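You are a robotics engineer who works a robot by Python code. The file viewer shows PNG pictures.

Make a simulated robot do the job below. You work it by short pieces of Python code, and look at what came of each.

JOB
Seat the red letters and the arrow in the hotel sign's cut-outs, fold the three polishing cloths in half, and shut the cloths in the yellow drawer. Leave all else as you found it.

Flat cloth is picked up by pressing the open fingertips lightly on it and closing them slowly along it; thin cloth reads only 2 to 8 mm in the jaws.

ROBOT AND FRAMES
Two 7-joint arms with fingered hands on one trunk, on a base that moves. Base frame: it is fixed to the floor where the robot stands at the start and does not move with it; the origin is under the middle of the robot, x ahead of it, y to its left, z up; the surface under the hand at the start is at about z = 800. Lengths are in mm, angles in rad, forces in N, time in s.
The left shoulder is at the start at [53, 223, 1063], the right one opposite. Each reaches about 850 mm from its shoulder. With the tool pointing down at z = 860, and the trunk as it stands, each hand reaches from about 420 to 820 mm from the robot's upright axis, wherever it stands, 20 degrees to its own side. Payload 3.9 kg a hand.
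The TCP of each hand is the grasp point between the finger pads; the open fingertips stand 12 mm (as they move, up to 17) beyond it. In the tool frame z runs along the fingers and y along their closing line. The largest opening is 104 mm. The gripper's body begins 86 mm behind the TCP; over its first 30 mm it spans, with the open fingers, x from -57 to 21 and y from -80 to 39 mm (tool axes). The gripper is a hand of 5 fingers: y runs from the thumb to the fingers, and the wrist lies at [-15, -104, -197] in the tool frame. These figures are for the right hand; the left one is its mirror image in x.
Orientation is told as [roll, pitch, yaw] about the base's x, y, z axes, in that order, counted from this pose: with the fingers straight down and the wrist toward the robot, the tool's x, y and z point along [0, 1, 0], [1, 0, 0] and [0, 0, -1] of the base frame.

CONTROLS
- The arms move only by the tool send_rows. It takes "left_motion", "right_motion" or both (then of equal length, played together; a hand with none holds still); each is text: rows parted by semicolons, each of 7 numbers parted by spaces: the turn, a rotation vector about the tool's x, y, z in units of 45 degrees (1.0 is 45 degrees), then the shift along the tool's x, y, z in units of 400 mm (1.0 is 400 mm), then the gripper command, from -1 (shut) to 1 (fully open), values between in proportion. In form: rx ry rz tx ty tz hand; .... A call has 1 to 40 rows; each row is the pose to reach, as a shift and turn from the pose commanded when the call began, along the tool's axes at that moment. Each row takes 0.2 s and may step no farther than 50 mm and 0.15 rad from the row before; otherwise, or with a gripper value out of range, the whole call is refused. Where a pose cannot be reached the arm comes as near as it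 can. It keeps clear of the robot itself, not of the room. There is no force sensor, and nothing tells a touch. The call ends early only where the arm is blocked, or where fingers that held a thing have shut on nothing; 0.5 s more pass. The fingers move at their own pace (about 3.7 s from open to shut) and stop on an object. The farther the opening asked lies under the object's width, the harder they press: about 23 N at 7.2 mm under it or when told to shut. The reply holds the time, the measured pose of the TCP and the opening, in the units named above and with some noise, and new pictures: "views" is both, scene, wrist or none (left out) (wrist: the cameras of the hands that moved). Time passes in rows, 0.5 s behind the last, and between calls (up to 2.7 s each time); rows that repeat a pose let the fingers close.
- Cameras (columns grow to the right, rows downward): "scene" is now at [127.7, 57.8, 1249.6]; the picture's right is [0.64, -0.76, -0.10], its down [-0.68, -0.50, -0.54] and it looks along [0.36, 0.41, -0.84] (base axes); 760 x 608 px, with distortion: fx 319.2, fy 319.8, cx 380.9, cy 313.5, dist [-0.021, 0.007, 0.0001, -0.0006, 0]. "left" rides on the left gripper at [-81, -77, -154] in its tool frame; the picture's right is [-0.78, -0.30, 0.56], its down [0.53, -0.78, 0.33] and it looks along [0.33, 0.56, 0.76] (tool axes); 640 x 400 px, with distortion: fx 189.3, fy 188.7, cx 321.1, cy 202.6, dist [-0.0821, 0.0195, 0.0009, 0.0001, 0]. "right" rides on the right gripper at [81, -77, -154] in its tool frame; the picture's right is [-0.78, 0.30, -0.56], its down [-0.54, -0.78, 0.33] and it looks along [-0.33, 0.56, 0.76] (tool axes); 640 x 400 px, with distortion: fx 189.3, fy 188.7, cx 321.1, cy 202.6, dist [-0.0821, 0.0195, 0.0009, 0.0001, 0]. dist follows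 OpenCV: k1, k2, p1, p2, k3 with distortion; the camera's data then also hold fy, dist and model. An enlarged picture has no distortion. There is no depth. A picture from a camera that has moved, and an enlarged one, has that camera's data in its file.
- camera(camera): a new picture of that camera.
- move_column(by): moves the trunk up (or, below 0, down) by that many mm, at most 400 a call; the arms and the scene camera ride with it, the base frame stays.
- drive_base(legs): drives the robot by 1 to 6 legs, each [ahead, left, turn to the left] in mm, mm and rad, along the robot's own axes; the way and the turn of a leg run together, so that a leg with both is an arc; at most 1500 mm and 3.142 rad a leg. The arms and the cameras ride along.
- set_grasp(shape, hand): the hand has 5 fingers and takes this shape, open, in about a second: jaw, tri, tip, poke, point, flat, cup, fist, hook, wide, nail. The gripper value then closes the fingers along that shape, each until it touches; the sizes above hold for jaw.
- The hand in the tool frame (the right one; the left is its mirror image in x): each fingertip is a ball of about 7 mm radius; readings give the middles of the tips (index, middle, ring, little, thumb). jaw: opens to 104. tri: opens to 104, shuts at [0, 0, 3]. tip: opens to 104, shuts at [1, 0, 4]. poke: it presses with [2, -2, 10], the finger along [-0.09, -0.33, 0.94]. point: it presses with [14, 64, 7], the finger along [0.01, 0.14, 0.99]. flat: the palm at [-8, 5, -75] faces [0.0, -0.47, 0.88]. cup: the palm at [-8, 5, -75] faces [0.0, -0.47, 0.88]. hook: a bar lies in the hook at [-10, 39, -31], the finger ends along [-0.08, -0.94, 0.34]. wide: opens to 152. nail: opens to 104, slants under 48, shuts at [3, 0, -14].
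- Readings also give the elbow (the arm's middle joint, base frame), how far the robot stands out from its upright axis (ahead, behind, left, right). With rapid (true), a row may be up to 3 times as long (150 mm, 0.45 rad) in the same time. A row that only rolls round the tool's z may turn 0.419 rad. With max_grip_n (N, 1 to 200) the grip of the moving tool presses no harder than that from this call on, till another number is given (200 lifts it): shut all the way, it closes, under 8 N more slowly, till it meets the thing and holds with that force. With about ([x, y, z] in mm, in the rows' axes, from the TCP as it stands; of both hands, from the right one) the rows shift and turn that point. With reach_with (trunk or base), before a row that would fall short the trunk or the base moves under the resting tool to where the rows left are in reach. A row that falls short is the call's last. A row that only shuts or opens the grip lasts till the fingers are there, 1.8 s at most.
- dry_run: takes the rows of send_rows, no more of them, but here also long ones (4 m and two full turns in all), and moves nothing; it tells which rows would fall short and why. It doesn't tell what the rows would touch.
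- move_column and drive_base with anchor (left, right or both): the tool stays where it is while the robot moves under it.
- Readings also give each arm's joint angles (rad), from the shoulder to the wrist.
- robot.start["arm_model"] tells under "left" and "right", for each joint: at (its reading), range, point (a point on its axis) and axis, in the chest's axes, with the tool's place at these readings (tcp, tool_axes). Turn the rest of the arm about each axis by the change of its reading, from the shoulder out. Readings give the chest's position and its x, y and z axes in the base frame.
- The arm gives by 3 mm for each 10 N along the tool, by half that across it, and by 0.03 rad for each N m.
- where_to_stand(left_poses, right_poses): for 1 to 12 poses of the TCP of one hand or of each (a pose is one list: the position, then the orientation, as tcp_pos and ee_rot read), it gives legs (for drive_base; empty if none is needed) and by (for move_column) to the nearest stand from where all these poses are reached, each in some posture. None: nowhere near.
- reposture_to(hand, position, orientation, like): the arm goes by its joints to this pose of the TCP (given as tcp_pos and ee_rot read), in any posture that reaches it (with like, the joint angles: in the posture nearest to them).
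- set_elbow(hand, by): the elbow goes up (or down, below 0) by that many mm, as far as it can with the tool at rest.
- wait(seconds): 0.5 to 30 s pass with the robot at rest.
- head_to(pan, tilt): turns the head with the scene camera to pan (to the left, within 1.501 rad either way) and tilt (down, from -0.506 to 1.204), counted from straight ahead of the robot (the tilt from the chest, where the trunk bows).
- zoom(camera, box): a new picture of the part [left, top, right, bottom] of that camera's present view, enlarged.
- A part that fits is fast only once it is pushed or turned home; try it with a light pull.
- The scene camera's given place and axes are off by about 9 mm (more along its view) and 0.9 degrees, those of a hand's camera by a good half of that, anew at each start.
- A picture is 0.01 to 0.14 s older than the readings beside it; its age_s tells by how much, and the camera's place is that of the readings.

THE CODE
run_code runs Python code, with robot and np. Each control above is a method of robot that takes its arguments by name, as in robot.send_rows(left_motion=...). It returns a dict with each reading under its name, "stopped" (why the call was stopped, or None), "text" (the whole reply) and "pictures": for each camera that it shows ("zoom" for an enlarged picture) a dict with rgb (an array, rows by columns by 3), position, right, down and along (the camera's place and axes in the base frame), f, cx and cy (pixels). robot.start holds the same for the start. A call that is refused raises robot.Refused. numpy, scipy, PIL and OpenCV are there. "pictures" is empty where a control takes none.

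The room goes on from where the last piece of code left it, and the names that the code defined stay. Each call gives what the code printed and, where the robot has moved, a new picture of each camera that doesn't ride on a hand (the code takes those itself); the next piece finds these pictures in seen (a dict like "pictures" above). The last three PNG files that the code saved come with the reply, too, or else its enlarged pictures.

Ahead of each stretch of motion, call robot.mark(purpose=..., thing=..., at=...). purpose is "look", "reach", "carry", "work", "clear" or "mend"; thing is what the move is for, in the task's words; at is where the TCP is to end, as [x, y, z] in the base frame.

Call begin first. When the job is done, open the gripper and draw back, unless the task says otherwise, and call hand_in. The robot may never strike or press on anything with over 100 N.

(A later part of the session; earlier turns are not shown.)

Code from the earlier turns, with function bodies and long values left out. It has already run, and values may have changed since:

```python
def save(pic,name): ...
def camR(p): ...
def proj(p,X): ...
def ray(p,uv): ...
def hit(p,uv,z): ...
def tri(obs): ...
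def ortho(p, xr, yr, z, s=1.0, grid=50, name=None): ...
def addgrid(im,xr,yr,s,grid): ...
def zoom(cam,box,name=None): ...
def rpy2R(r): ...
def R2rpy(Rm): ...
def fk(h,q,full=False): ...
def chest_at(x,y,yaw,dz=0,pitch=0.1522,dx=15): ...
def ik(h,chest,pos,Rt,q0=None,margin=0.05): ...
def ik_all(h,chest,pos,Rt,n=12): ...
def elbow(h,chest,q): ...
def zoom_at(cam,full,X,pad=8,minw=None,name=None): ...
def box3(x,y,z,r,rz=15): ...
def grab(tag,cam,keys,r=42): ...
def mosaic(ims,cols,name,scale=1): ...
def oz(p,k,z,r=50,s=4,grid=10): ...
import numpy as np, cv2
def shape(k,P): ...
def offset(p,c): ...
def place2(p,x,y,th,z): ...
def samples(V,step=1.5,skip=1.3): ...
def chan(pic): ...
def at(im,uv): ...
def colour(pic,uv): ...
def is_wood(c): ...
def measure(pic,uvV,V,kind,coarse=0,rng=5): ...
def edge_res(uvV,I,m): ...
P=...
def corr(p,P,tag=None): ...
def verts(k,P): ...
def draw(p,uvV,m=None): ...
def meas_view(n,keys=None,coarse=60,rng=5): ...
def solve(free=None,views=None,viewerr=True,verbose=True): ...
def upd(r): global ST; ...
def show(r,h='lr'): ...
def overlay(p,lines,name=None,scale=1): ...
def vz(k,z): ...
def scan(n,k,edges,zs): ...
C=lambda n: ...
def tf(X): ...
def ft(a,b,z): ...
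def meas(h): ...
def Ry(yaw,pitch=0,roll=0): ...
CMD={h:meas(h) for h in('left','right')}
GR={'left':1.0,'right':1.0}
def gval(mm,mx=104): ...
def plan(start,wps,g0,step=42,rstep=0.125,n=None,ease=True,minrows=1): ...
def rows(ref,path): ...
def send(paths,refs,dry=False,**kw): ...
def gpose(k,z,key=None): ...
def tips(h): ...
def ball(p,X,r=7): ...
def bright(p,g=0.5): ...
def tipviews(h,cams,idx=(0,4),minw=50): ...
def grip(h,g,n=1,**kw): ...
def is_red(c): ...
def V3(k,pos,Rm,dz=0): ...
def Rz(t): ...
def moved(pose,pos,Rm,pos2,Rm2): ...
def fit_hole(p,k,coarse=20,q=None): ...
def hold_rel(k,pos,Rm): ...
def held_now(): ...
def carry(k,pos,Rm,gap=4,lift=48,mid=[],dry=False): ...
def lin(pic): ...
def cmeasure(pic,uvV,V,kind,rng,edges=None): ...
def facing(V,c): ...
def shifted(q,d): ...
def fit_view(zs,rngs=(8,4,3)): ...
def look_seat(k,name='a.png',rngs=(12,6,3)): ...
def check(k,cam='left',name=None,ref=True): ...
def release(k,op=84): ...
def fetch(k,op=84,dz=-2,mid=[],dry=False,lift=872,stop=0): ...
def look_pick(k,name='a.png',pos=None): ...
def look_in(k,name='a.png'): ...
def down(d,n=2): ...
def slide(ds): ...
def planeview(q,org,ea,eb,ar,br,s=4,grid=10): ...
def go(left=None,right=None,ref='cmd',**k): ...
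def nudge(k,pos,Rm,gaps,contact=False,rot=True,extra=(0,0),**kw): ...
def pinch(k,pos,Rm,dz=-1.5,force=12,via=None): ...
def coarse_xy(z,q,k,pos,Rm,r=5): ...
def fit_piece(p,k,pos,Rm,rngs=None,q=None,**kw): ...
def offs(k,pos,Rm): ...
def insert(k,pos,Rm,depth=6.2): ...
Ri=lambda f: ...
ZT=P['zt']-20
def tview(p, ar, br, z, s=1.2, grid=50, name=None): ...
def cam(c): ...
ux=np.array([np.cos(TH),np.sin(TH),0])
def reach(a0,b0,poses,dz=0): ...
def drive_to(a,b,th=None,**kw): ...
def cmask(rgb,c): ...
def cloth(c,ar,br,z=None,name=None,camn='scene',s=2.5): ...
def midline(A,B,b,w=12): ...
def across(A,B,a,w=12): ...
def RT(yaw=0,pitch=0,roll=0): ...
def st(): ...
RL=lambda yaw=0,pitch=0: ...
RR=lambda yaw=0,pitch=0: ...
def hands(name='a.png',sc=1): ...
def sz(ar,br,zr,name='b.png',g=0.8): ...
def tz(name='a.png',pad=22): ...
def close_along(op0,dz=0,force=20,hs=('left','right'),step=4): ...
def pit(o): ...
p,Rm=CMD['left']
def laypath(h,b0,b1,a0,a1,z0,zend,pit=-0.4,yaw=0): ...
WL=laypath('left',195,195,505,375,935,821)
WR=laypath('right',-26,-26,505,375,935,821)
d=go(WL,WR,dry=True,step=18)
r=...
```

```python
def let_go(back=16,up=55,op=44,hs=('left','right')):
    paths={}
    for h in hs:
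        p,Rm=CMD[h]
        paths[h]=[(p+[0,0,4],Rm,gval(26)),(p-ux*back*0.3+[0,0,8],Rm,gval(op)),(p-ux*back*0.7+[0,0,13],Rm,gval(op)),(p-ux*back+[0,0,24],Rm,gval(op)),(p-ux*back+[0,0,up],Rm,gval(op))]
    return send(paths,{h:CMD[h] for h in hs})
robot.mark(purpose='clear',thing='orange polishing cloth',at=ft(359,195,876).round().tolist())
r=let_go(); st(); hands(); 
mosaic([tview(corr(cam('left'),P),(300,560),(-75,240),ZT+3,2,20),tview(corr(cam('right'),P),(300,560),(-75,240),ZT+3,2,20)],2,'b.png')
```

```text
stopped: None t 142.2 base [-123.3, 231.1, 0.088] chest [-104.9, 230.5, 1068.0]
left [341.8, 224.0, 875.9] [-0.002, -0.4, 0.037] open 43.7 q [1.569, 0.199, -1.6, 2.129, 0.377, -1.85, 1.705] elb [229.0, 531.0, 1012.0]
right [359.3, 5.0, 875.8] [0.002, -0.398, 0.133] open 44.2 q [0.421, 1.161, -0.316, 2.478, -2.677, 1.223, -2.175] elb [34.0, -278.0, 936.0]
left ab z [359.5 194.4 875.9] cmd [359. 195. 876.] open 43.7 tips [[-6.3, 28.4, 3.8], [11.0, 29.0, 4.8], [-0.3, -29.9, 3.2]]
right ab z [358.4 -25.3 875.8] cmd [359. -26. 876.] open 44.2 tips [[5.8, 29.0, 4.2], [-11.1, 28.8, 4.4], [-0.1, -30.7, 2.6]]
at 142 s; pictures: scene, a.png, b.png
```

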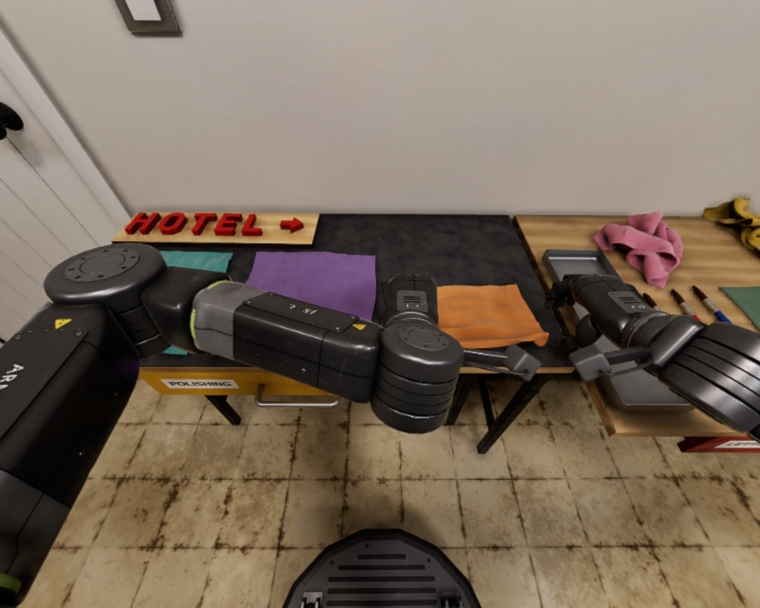

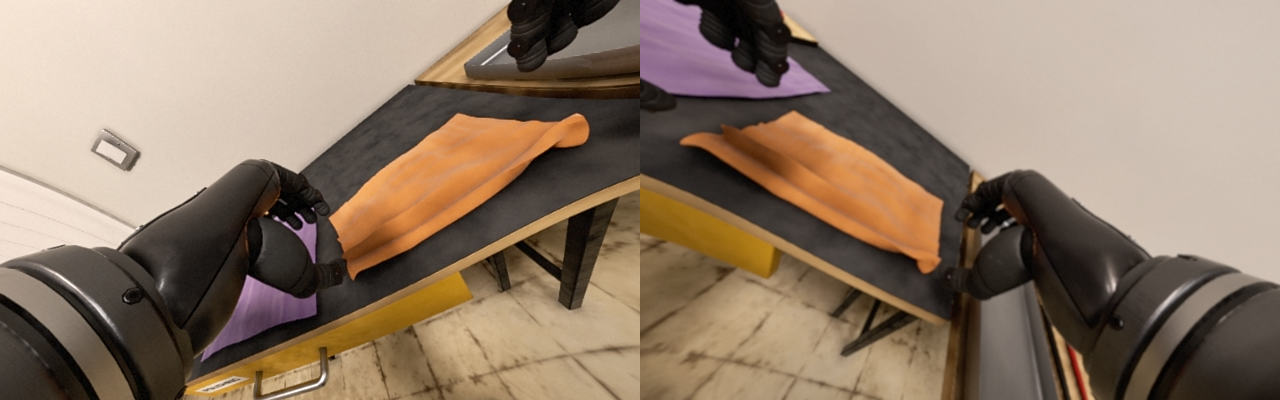

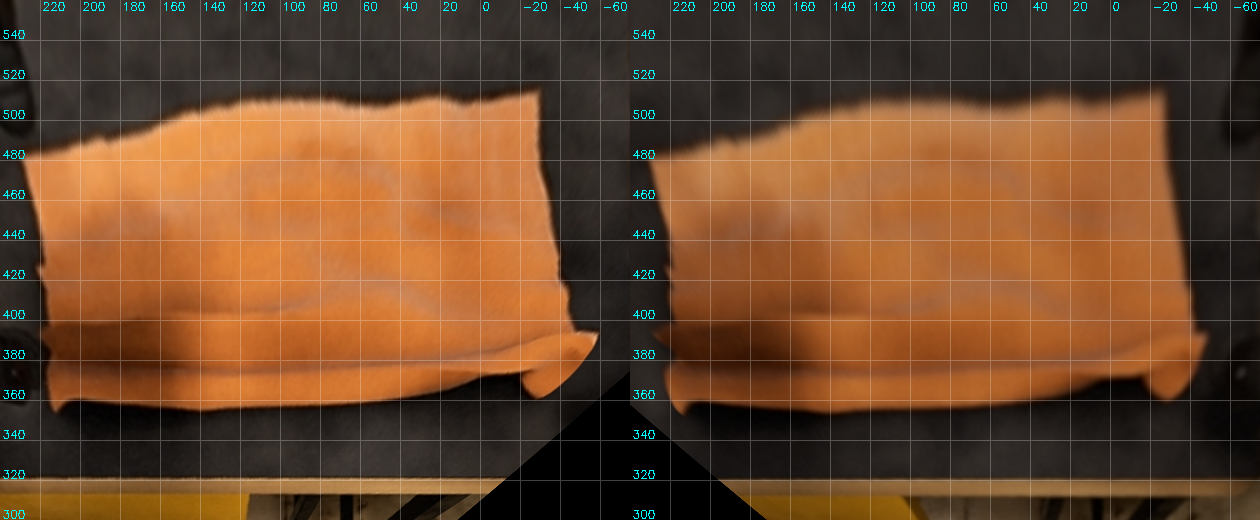

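```python
def pit(o): return float(np.interp(o,[8,16,25,45,60],[-0.07,-0.036,-0.015,0.0,0.003]))
aL,bL,aR,bR=485,495,475,281; yw=-0.04; g=gval(58)
RLc=lambda o=58:RT(yw-0.03,pit(o)); RRc=lambda o=58:RT(yw+0.03,pit(o))
WL=[(ft(425,345,895),RT(-0.06,-0.2),g),(ft(aL-4,bL-10,855),RLc(),g),(ft(aL,bL,820),RLc(),g)]
WR=[(ft(420,126,895),RT(0.02,-0.2),g),(ft(aR-4,bR-10,855),RRc(),g),(ft(aR,bR,820),RRc(),g)]
d=go(WL,WR,dry=True)
if 'every row' in d['text']:
    robot.mark(purpose='reach',thing='purple polishing cloth',at=ft(aL,bL,811).round().tolist())
    r=go(WL,WR); st()
    def both(ar,br,name='b.png',z=None): mosaic([tview(corr(cam(h),P),ar,br,z or ZT+3,2,20) for h in('left','right')],2,name)
    both((320,630),(235,550)); sz((320,560),(-70,240),(800,830),'a.png');
```

```text
every row is in reach
left fingertips at the last pose, as now bent (base frame): [[471.0, 528.0, 815.0], [471.0, 545.0, 815.0], [471.0, 562.0, 819.0], [472.0, 577.0, 831.0], [412.0, 533.0, 816.0]]
right fingertips at the last pose, as now bent (base frame): [[478.0, 328.0, 816.0], [479.0, 311.0, 816.0], [481.0, 296.0, 820.0], [484.0, 280.0, 832.0], [420.0, 318.0, 817.0]]
stopped: None t 145.4 base [-123.3, 231.1, 0.088] chest [-103.9, 233.8, 1068.1]
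left [441.8, 533.3, 819.1] [-0.003, 0.0, 0.016] open 56.8 q [1.522, 0.948, -1.44, 1.759, 0.983, -1.094, 0.848] elb [94.0, 729.0, 1024.0]
right [449.8, 320.1, 820.0] [0.0, -0.002, 0.075] open 57.4 q [1.449, 0.173, -1.351, 1.52, -2.477, 1.536, -1.868] elb [270.0, 5.0, 979.0]
left ab z [485.2 494.1 819.1] cmd [485. 495. 820.] open 56.8 tips [[-6.0, 36.2, 3.9], [11.2, 35.6, 3.8], [0.4, -36.7, 3.3]]
right ab z [475.2 281.  820. ] cmd [475. 281. 820.] open 57.4 tips [[5.9, 35.8, 3.4], [-11.5, 36.0, 4.3], [0.7, -36.5, 2.6]]
at 145 s; pictures: scene, b.png, a.png
```

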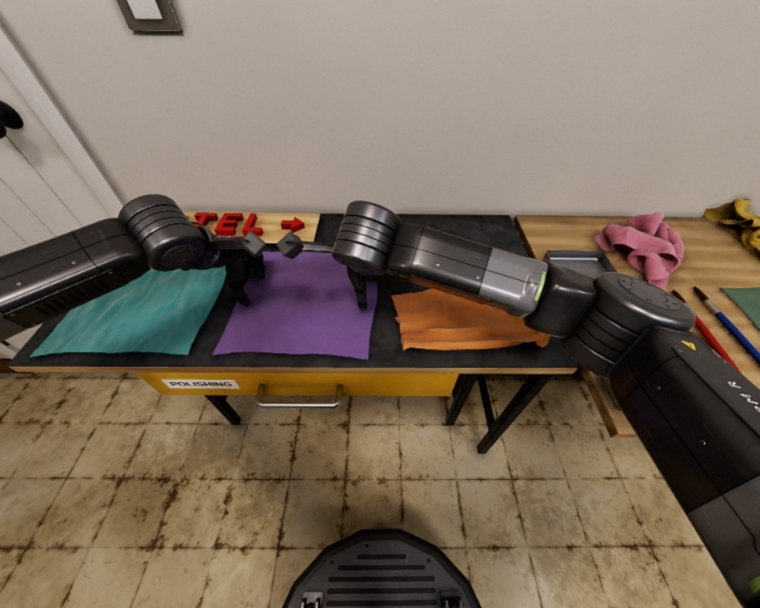

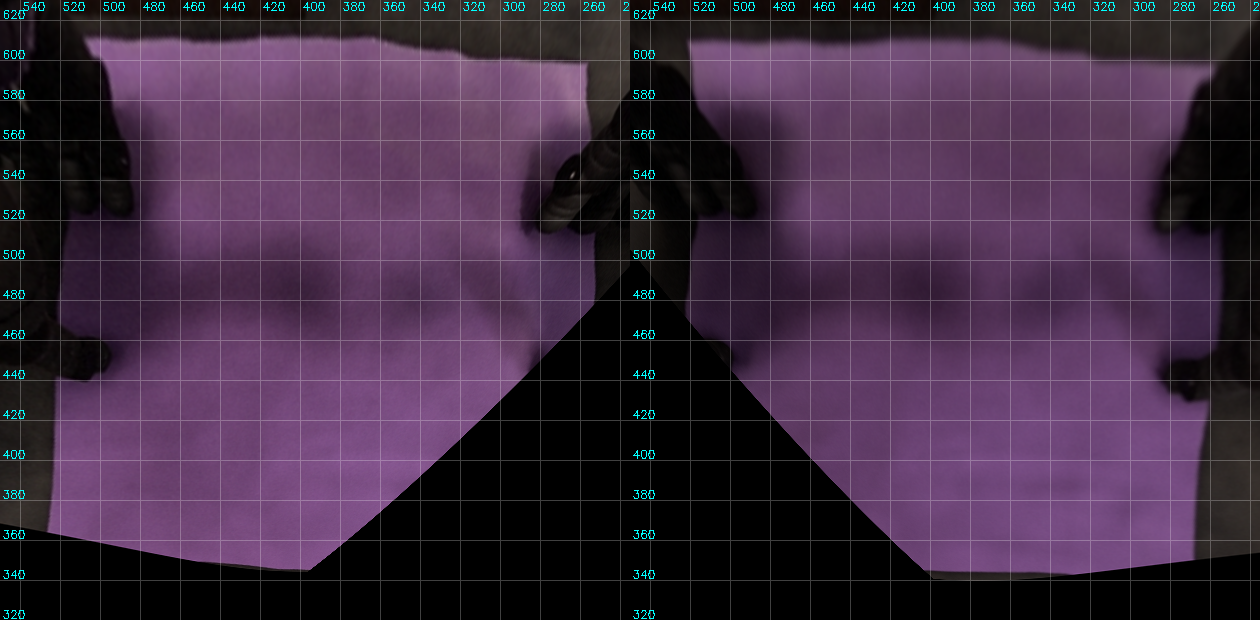

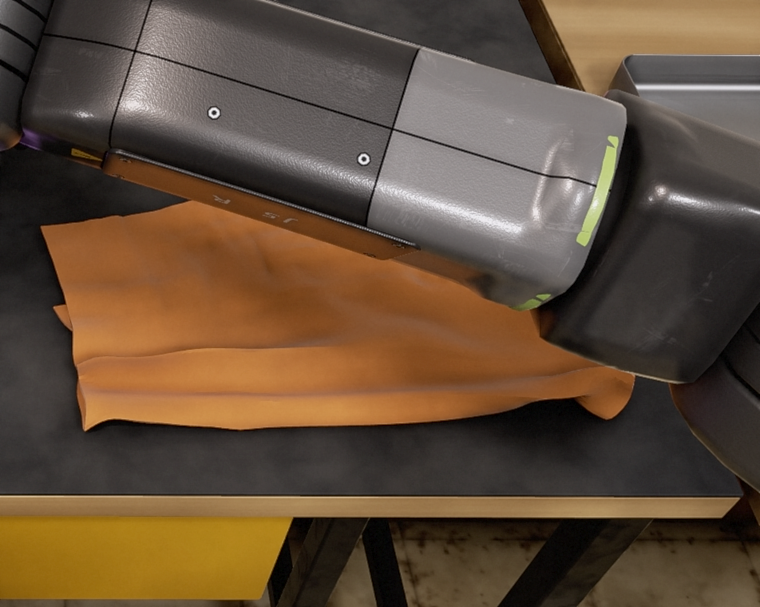

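```python
def gather(pL,pR,yw,op=58,to=18,zL=807.5,zR=806.5):
    paths={}
    for h,(a,b),zz,s in(('left',pL,zL,-1),('right',pR,zR,1)):
        Rf=lambda o:RT(yw+s*0.03,pit(o))
        paths[h]=[(ft(a,b,zz+6),Rf(op),gval(op)),(ft(a,b,zz+2),Rf(op),gval(op)),(ft(a,b,zz),Rf(op),gval(op))]+[(ft(a,b,zz),Rf(o),gval(o)) for o in np.arange(op-4,to-1,-4)]
    r=send(paths,dict(CMD),max_grip_n=12); st(); return r
robot.mark(purpose='work',thing='purple polishing cloth',at=ft(aL,bL,811).round().tolist())
r=gather((aL,bL),(aR,bR),yw)
tz(pad=40); both((320,630),(235,550))
```

```text
stopped: None t 148.9 base [-123.3, 231.1, 0.088] chest [-104.2, 233.5, 1068.2]
left [444.2, 533.0, 811.0] [0.0, -0.04, 0.009] open 22.7 q [1.491, 0.956, -1.44, 1.775, 0.916, -1.052, 0.878] elb [90.0, 731.0, 1018.0]
right [451.2, 320.1, 809.7] [-0.002, -0.042, 0.077] open 23.5 q [1.431, 0.18, -1.381, 1.538, -2.531, 1.51, -1.84] elb [268.1, 2.0, 973.0]
left ab z [487.6 493.6 811. ] cmd [485.  495.  807.5] open 22.7 tips [[-5.0, 12.3, 2.9], [10.7, 26.8, 2.6], [-1.3, -3.6, -0.5]]
right ab z [476.6 280.9 809.7] cmd [475.  281.  806.5] open 23.5 tips [[6.1, 12.5, 1.4], [-11.4, 23.9, 2.8], [2.0, -3.9, -0.5]]
at 149 s; pictures: scene, a.png, b.png
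```

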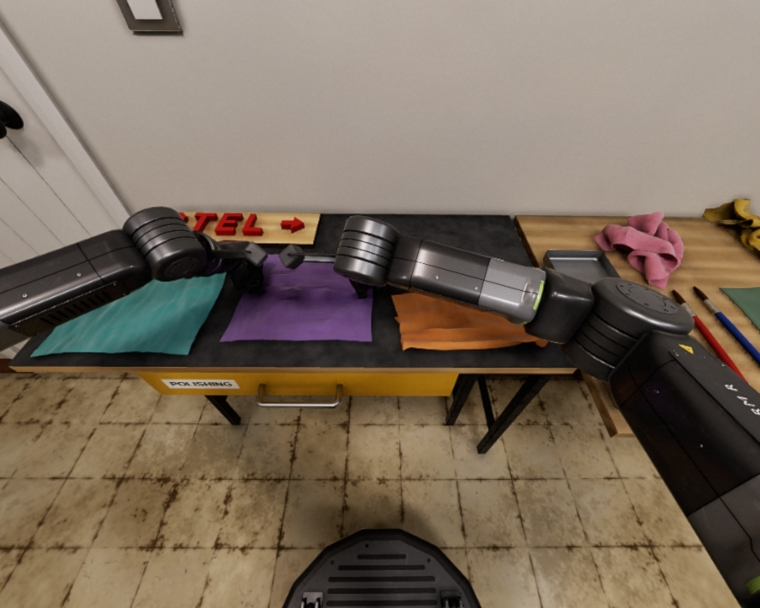

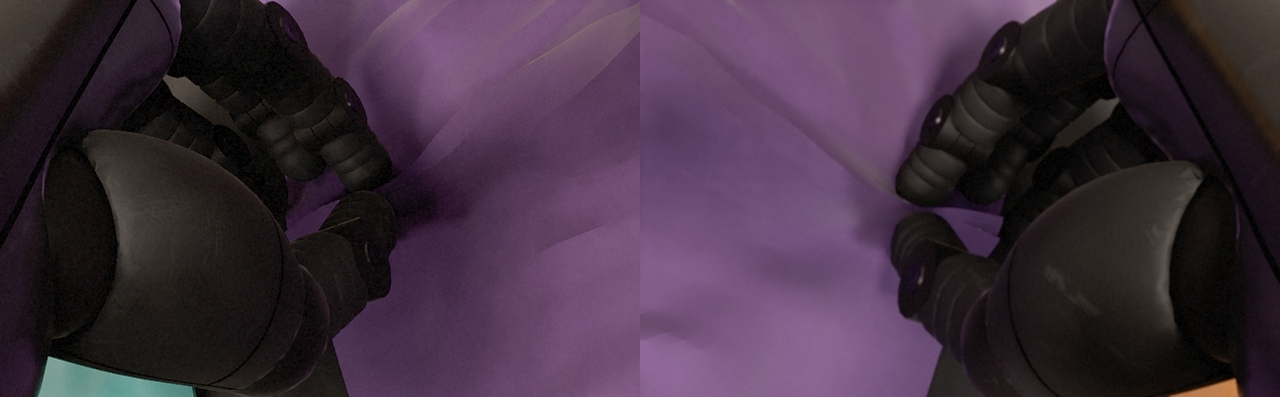

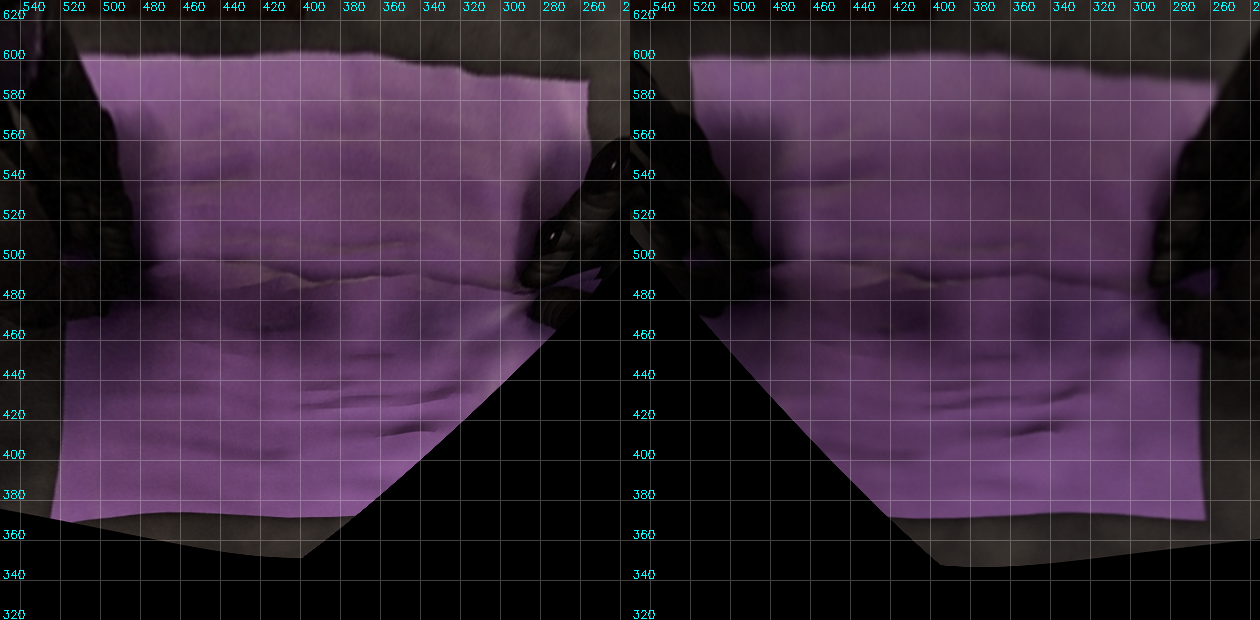

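```python
def shut(yw,hs=('left','right')):
    paths={h:[(CMD[h][0]+[0,0,1.5],RT(yw+(-0.03 if h=='left' else 0.03),-0.07),-1)] for h in hs}
    r=send(paths,dict(CMD),max_grip_n=12); st()
    if r['stopped']:
        for h in hs: CMD[h]=meas(h)
    return r
r=shut(yw)
if not r['stopped']:
    Rl,Rr=RT(-0.04,-0.04),RT(0.04,-0.04)
    r=go([(ft(aL+2,bL,835),CMD['left'][1],-1),(ft(510,497,900),Rl,-1),(ft(572,499,948),Rl,-1)],[(ft(aR+2,bR,835),CMD['right'][1],-1),(ft(505,280,900),Rr,-1),(ft(572,279,948),Rr,-1)],step=20); st()
hands(); sz((480,620),(235,550),(800,960));
```

```text
stopped: None t 150.0 base [-123.4, 231.0, 0.088] chest [-104.2, 233.6, 1067.6]
left [442.3, 532.7, 810.9] [-0.002, -0.073, 0.009] open 16.8 q [1.477, 0.974, -1.438, 1.806, 0.873, -1.031, 0.909] elb [85.0, 734.0, 1016.0]
right [450.0, 320.1, 810.0] [0.0, -0.072, 0.079] open 17.4 q [1.449, 0.19, -1.415, 1.564, -2.543, 1.499, -1.799] elb [270.0, -1.0, 977.0]
left ab z [485.7 493.5 810.9] cmd [485. 495. 809.] open 16.8 tips [[-5.9, 12.3, 2.1], [11.1, 20.1, 2.5], [-2.3, -1.8, -1.1]]
right ab z [475.4 281.  810. ] cmd [475. 281. 808.] open 17.4 tips [[5.8, 12.0, 2.4], [-11.0, 17.6, 3.6], [1.1, -3.3, -1.8]]
stopped: None t 152.8 base [-123.3, 231.1, 0.088] chest [-103.3, 233.9, 1068.5]
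left [528.0, 544.7, 947.5] [-0.002, -0.04, 0.045] open 6.2 q [1.751, 0.742, -1.36, 1.368, 1.164, -1.222, 0.607] elb [148.0, 687.0, 1075.0]
right [545.6, 326.5, 948.2] [-0.004, -0.04, 0.124] open 8.1 q [1.714, 0.045, -1.258, 1.066, -2.29, 1.426, -2.215] elb [279.0, 47.0, 1067.0]
left ab z [572.1 498.2 947.5] cmd [572. 499. 948.] open 6.2 tips [[-6.0, 12.0, 5.1], [10.9, 12.3, 1.3], [-0.5, -0.4, 0.9]]
right ab z [571.2 279.3 948.2] cmd [572. 279. 948.] open 8.1 tips [[6.2, 11.0, 3.6], [-10.7, 12.6, 2.2], [1.3, -3.5, 1.3]]
at 153 s; pictures: scene, a.png, b.png
```

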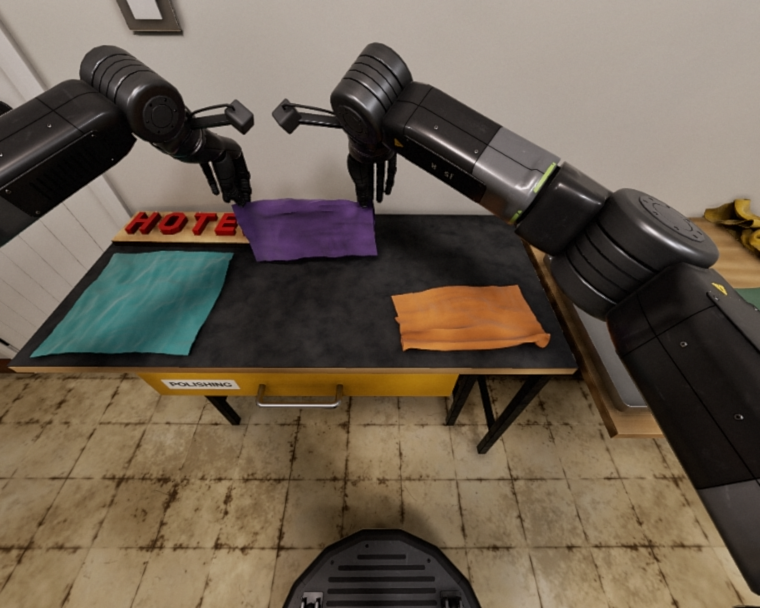

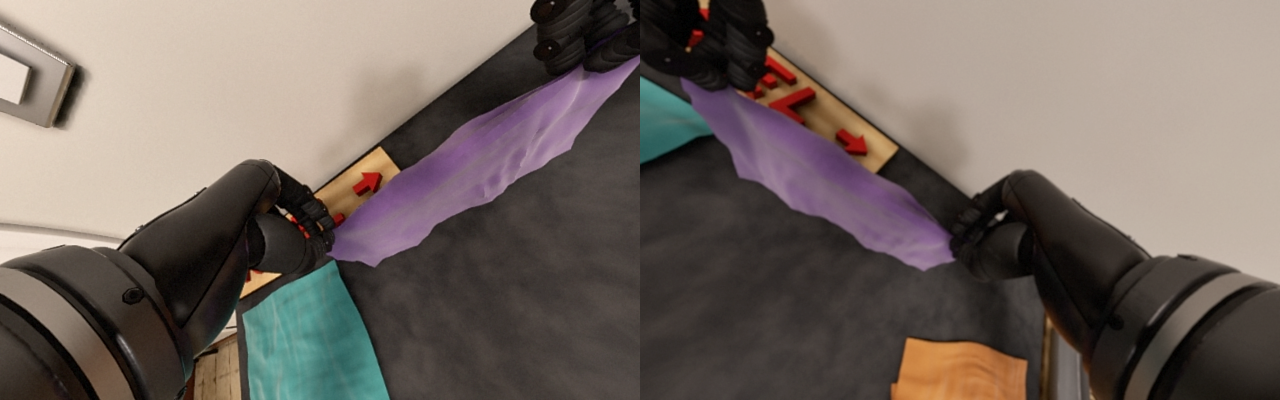

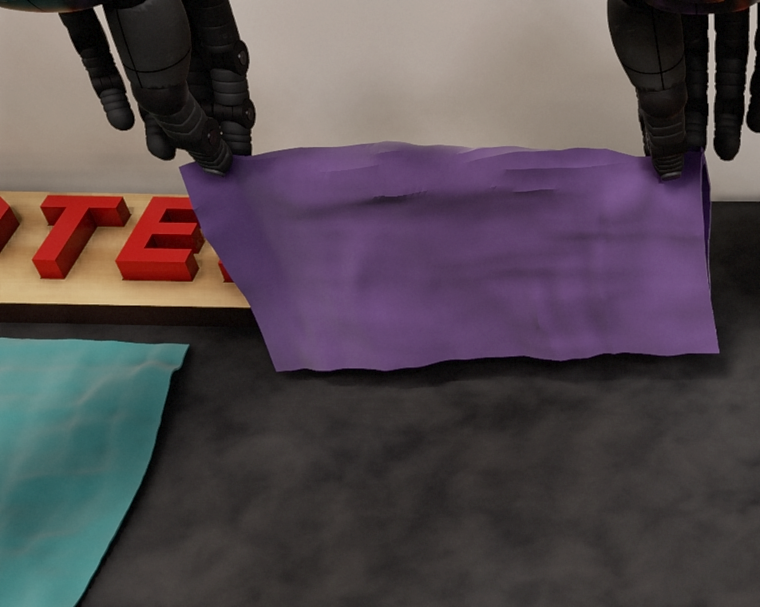

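```python
def laypath(h,b0,b1,a0,a1,z0,zend,pit=-0.33,yaw=0):
    s=-1 if h=='left' else 1; W=[]
    for f,zf in((0.13,0.80),(0.42,0.50),(0.74,0.14),(0.9,0.02),(1.0,0.0)):
        W.append((ft(a0+(a1-a0)*f,b0+(b1-b0)*f,zend+(z0-zend)*zf),RT(yaw+s*0.04,-0.04+(pit+0.04)*f,0),-1))
    return W
WL=laypath('left',499,499,572,382,948,820); WR=laypath('right',279,279,572,382,948,820)
d=go(WL,WR,dry=True,step=18)
if 'every row' in d['text']:
    robot.mark(purpose='work',thing='purple polishing cloth',at=ft(382,499,820).round().tolist())
    r=go(WL,WR,step=18); st()
    if not r['stopped']:
        robot.mark(purpose='clear',thing='purple polishing cloth',at=ft(370,499,880).round().tolist())
        r=let_go(back=12,up=60)
    hands(); both((300,560),(235,550))
```

```text
every row is in reach
left fingertips at the last pose, as now bent (base frame): [[352.0, 522.0, 818.0], [349.0, 540.0, 821.0], [344.0, 556.0, 821.0], [341.0, 572.0, 833.0], [338.0, 528.0, 818.0]]
right fingertips at the last pose, as now bent (base frame): [[368.0, 318.0, 820.0], [371.0, 301.0, 822.0], [368.0, 285.0, 822.0], [368.0, 270.0, 834.0], [354.0, 311.0, 818.0]]
stopped: None t 157.9 base [-123.3, 231.0, 0.088] chest [-105.3, 233.8, 1069.2]
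left [338.9, 528.3, 819.4] [-0.005, -0.325, 0.049] open 5.6 q [1.307, 1.269, -1.468, 2.327, 0.33, -1.051, 1.36] elb [-7.0, 773.0, 1019.0]
right [357.0, 310.2, 820.9] [-0.002, -0.33, 0.122] open 8.1 q [1.634, 0.225, -1.791, 2.026, -2.7, 1.655, -1.299] elb [278.0, -12.0, 1031.0]
left ab z [382.3 497.8 819.4] cmd [382. 499. 820.] open 5.6 tips [[-7.5, 11.8, 4.5], [11.4, 10.9, 2.0], [-0.5, -0.4, 0.9]]
right ab z [381.9 279.  820.9] cmd [382. 279. 820.] open 8.1 tips [[6.2, 11.0, 3.6], [-10.7, 12.6, 2.2], [1.3, -3.5, 1.3]]
stopped: None t 159.6 base [-123.3, 231.0, 0.088] chest [-105.1, 233.9, 1068.8]
left [326.8, 527.9, 879.2] [-0.005, -0.33, 0.049] open 44.5 q [1.431, 1.321, -1.382, 2.416, 0.543, -1.134, 1.267] elb [-18.0, 778.0, 1038.0]
right [345.0, 309.5, 879.3] [-0.004, -0.328, 0.122] open 45.4 q [1.81, 0.216, -1.751, 2.096, -2.508, 1.686, -1.269] elb [279.0, -9.0, 1089.0]
at 160 s; pictures: scene, a.png, b.png
```

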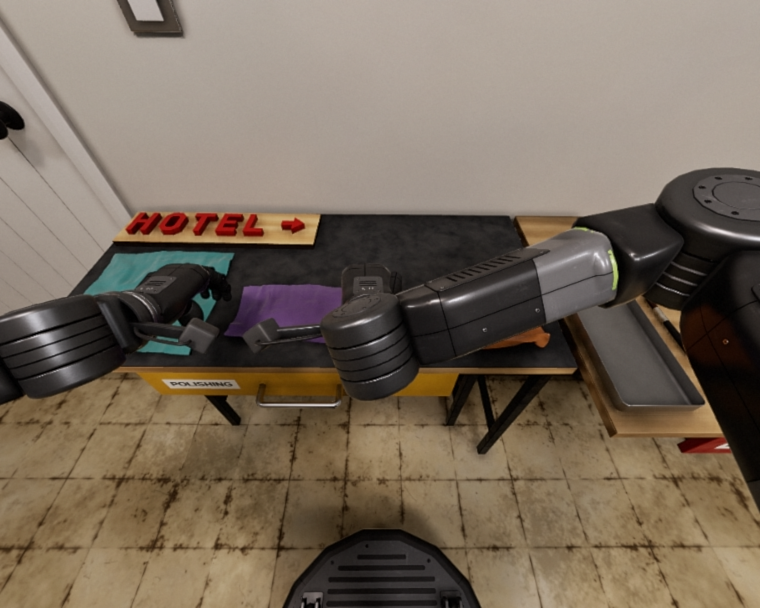

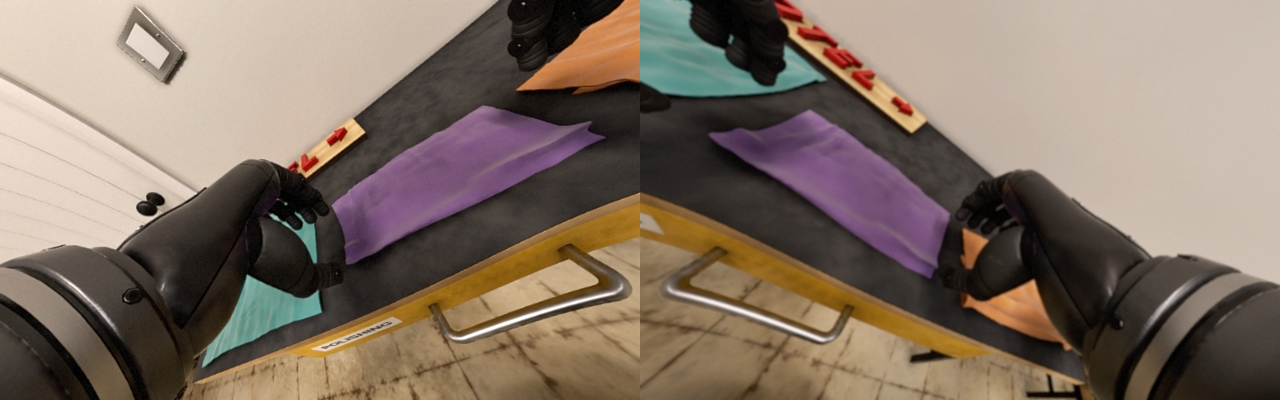

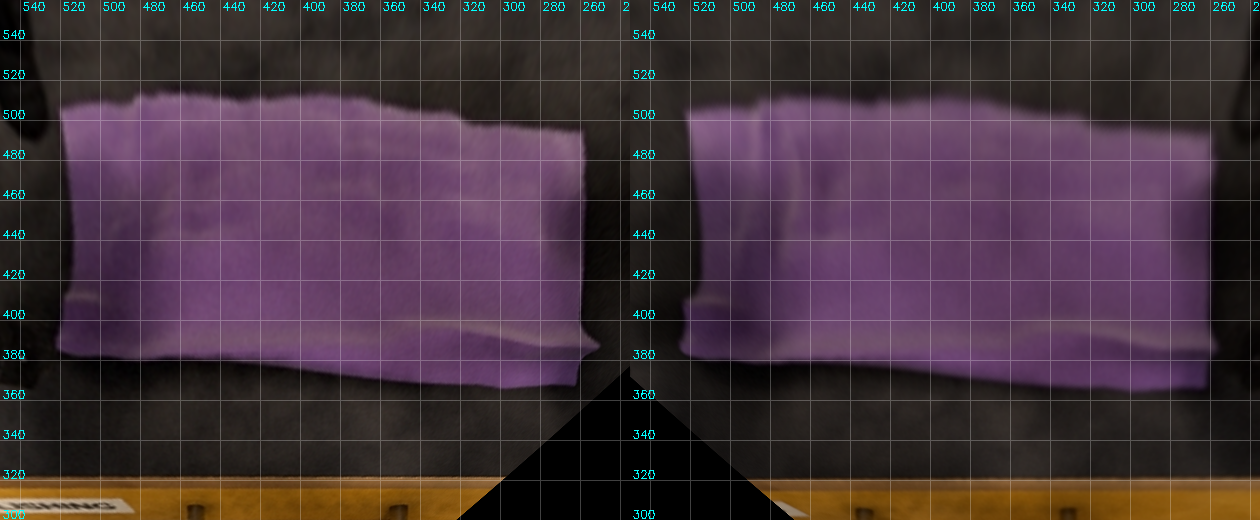

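```python
robot.mark(purpose='reach',thing='teal polishing cloth',at=ft(474,807,811).round().tolist())
r=drive_to(-103,556)
both((310,630),(550,865)); tview(C(3),(310,630),(550,865),ZT+3,2,20,'a.png');
```

```text
stopped: None t 162.3 base [-142.0, 543.5, 0.09] chest [-132.2, 545.9, 1068.9]
left [300.1, 839.4, 879.0] [-0.005, -0.332, 0.047] open 44.5 q [1.429, 1.323, -1.382, 2.416, 0.541, -1.134, 1.269] elb [-45.0, 1089.0, 1039.0]
right [318.0, 620.9, 879.7] [-0.004, -0.328, 0.122] open 45.4 q [1.81, 0.215, -1.751, 2.096, -2.508, 1.688, -1.267] elb [252.0, 302.0, 1089.0]
stand [-95.62 553.55   0.  ]
at 162 s; pictures: scene, b.png, a.png
```

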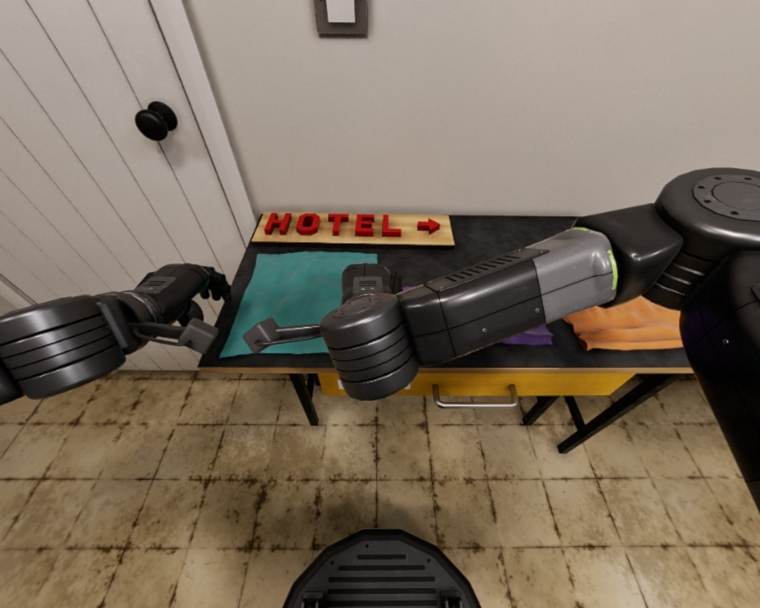

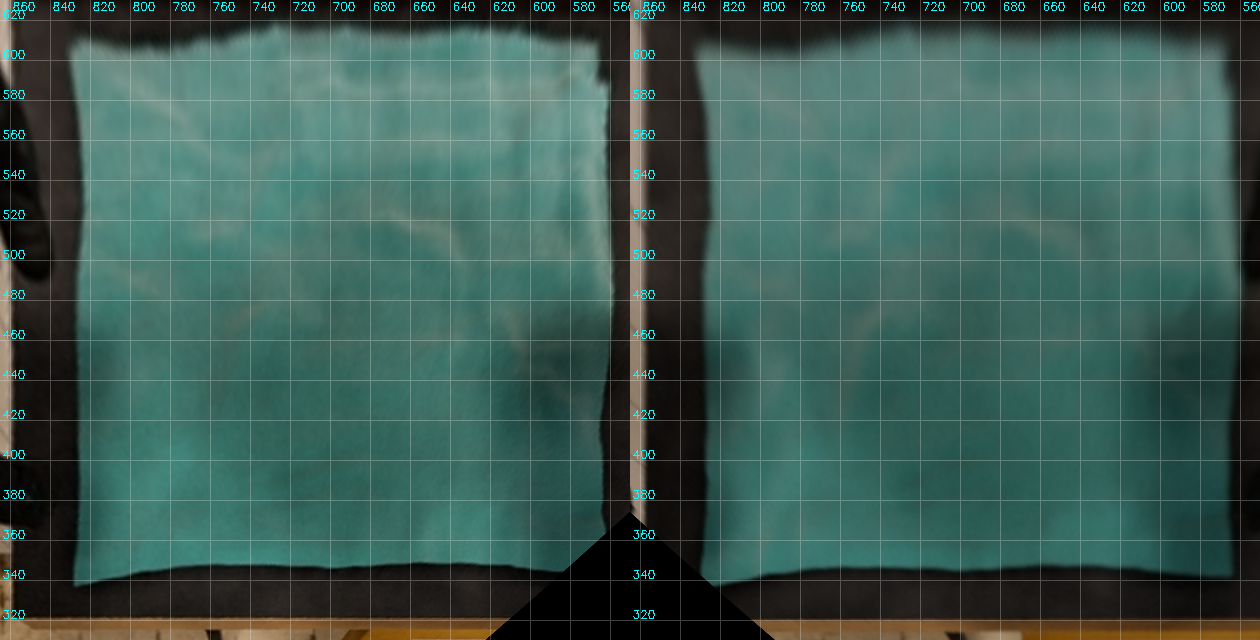

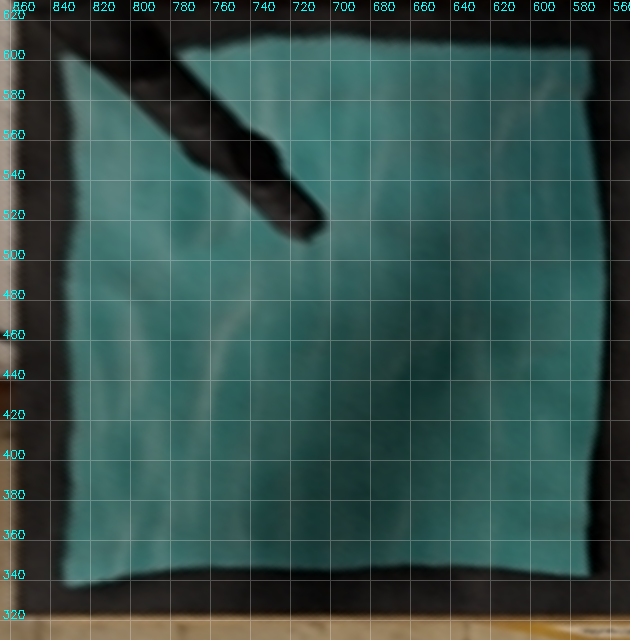

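```python
aL,bL,aR,bR=477,801,480,587; yw=0.012; g=gval(58)
RLc=lambda o=58:RT(yw-0.03,pit(o)); RRc=lambda o=58:RT(yw+0.03,pit(o))
WL=[(ft(aL-30,bL+2,862),RT(-0.03,-0.08),g),(ft(aL,bL,820),RLc(),g)]
WR=[(ft(aR-30,bR+2,862),RT(0.04,-0.08),g),(ft(aR,bR,820),RRc(),g)]
r=go(WL,WR,step=30); st()
robot.mark(purpose='work',thing='teal polishing cloth',at=ft(aL,bL,811).round().tolist())
r=gather((aL,bL),(aR,bR),yw)
tz(pad=40); both((310,630),(550,865))
```

```text
stopped: None t 163.9 base [-142.0, 543.6, 0.09] chest [-130.6, 545.4, 1067.9]
left [407.7, 836.9, 820.1] [-0.005, 0.002, 0.068] open 56.8 q [1.506, 0.942, -1.419, 1.805, 0.935, -1.155, 0.941] elb [69.0, 1039.0, 1021.0]
right [428.2, 624.9, 819.3] [-0.005, 0.003, 0.119] open 56.0 q [1.719, 0.206, -1.703, 1.518, -2.21, 1.292, -1.726] elb [253.0, 305.0, 1059.0]
left ab z [476.9 799.5 820.1] cmd [477. 801. 820.] open 56.8 tips [[-5.4, 36.5, 3.7], [10.7, 36.1, 3.7], [-0.5, -37.5, 3.1]]
right ab z [479.4 586.5 819.3] cmd [480. 587. 820.] open 56.0 tips [[6.4, 35.9, 4.2], [-11.4, 36.2, 4.2], [0.2, -37.1, 3.0]]
stopped: None t 167.6 base [-142.0, 543.5, 0.09] chest [-130.7, 545.0, 1067.9]
left [410.3, 836.4, 810.2] [-0.007, -0.037, 0.063] open 26.6 q [1.471, 0.951, -1.421, 1.817, 0.873, -1.112, 0.969] elb [65.0, 1041.0, 1014.0]
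right [431.3, 624.5, 809.8] [-0.005, -0.038, 0.117] open 20.2 q [1.703, 0.208, -1.726, 1.534, -2.278, 1.276, -1.682] elb [253.0, 305.0, 1053.0]
left ab z [479.4 798.8 810.2] cmd [477.  801.  807.5] open 26.6 tips [[-6.3, 10.6, 1.7], [10.9, 28.1, 1.9], [-1.5, -2.3, -2.0]]
right ab z [482.5 585.9 809.8] cmd [480.  587.  806.5] open 20.2 tips [[5.5, 12.3, 1.9], [-10.9, 17.5, 4.1], [0.6, -4.1, -1.4]]
at 168 s; pictures: scene, a.png, b.png
```

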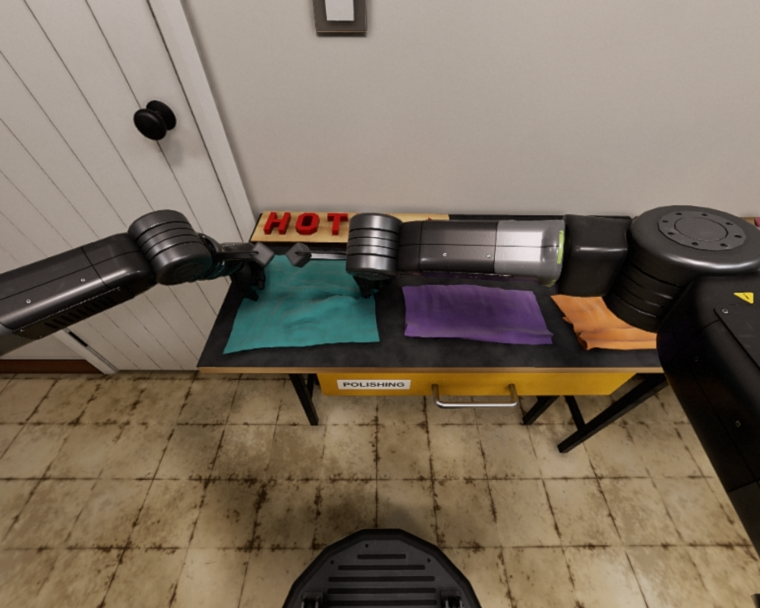

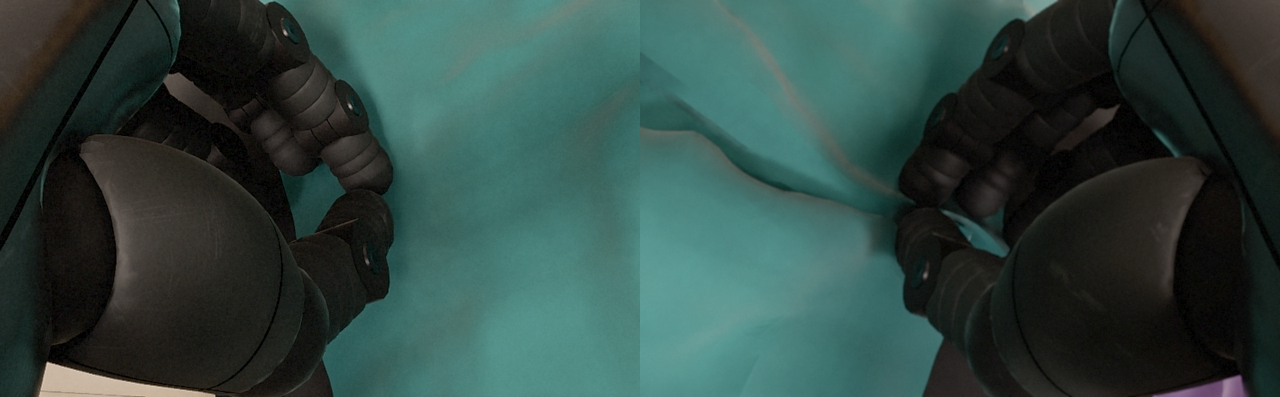

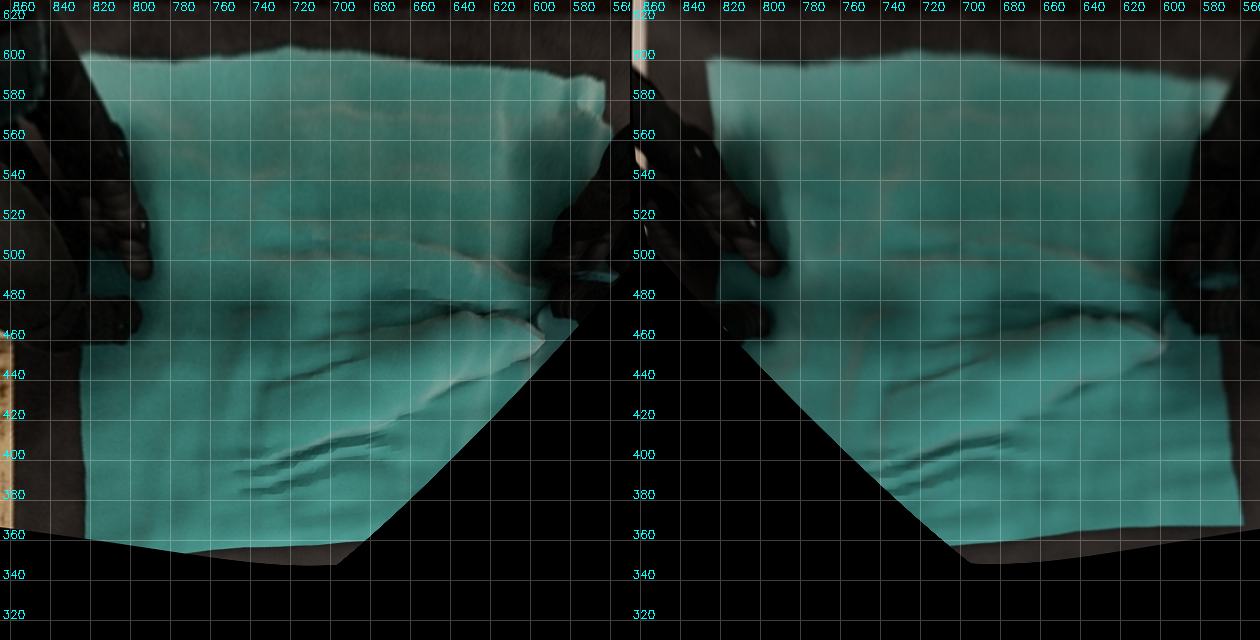

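```python
def pit(o): return float(np.interp(o,[8,16,25,40,60],[-0.08,-0.06,-0.04,-0.026,-0.018]))
robot.mark(purpose='mend',thing='teal polishing cloth',at=ft(478,801,811).round().tolist())
Rf=lambda o:RT(yw-0.03,pit(o),0.012); g=gval(58); p0,R0_=CMD['left']
pl=[(p0+[0,0,12],R0_,GR['left']),(ft(478,800,822),Rf(58),g),(ft(478,800,814),Rf(58),g),(ft(478,800,810),Rf(58),g),(ft(478,800,808),Rf(58),g)]
pr=[(CMD['right'][0]+[0,0,1.5],RT(yw+0.03,-0.07),-1)]*len(pl)
pl.insert(2,pl[1]); pr.append(pr[0])
r=send({'left':pl,'right':pr},dict(CMD),max_grip_n=12); st()
if not r['stopped']:
    r=send({'left':[(ft(478,800,808),Rf(o),gval(o)) for o in np.arange(54,17,-4)]},dict(CMD)); st()
tz(pad=40); both((310,630),(550,865))
```

```text
stopped: None t 170.0 base [-142.0, 543.6, 0.09] chest [-131.8, 544.8, 1068.0]
left [409.9, 835.6, 812.1] [0.009, -0.019, 0.063] open 56.8 q [1.478, 0.934, -1.415, 1.803, 0.887, -1.141, 0.951] elb [70.0, 1038.0, 1014.0]
right [428.6, 624.9, 810.6] [-0.005, -0.073, 0.119] open 8.4 q [1.703, 0.213, -1.738, 1.564, -2.321, 1.281, -1.646] elb [253.0, 303.0, 1053.0]
left ab z [479.  798.  812.1] cmd [478. 800. 808.] open 56.8 tips [[-6.4, 35.8, 4.4], [11.4, 36.4, 4.0], [1.0, -36.5, 1.5]]
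right ab z [479.8 586.5 810.6] cmd [480. 587. 808.] open 8.4 tips [[6.1, 9.9, 4.4], [-10.9, 10.8, 2.9], [1.0, -2.5, -0.1]]
stopped: None t 172.5 base [-142.0, 543.6, 0.09] chest [-131.1, 545.1, 1067.9]
left [410.8, 836.0, 810.8] [0.005, -0.063, 0.066] open 20.2 q [1.459, 0.951, -1.414, 1.834, 0.826, -1.117, 0.993] elb [64.0, 1041.0, 1012.0]
left ab z [479.9 798.3 810.8] cmd [478. 800. 808.] open 20.2 tips [[-5.3, 13.4, 2.8], [11.1, 21.6, 3.5], [-1.0, -3.2, -1.1]]
right ab z [480.2 586.9 810.9] cmd [480. 587. 808.] open 5.9 tips [[6.1, 9.9, 4.4], [-11.5, 10.1, 4.4], [-0.5, -3.5, 0.4]]
at 173 s; pictures: scene, a.png, b.png
```

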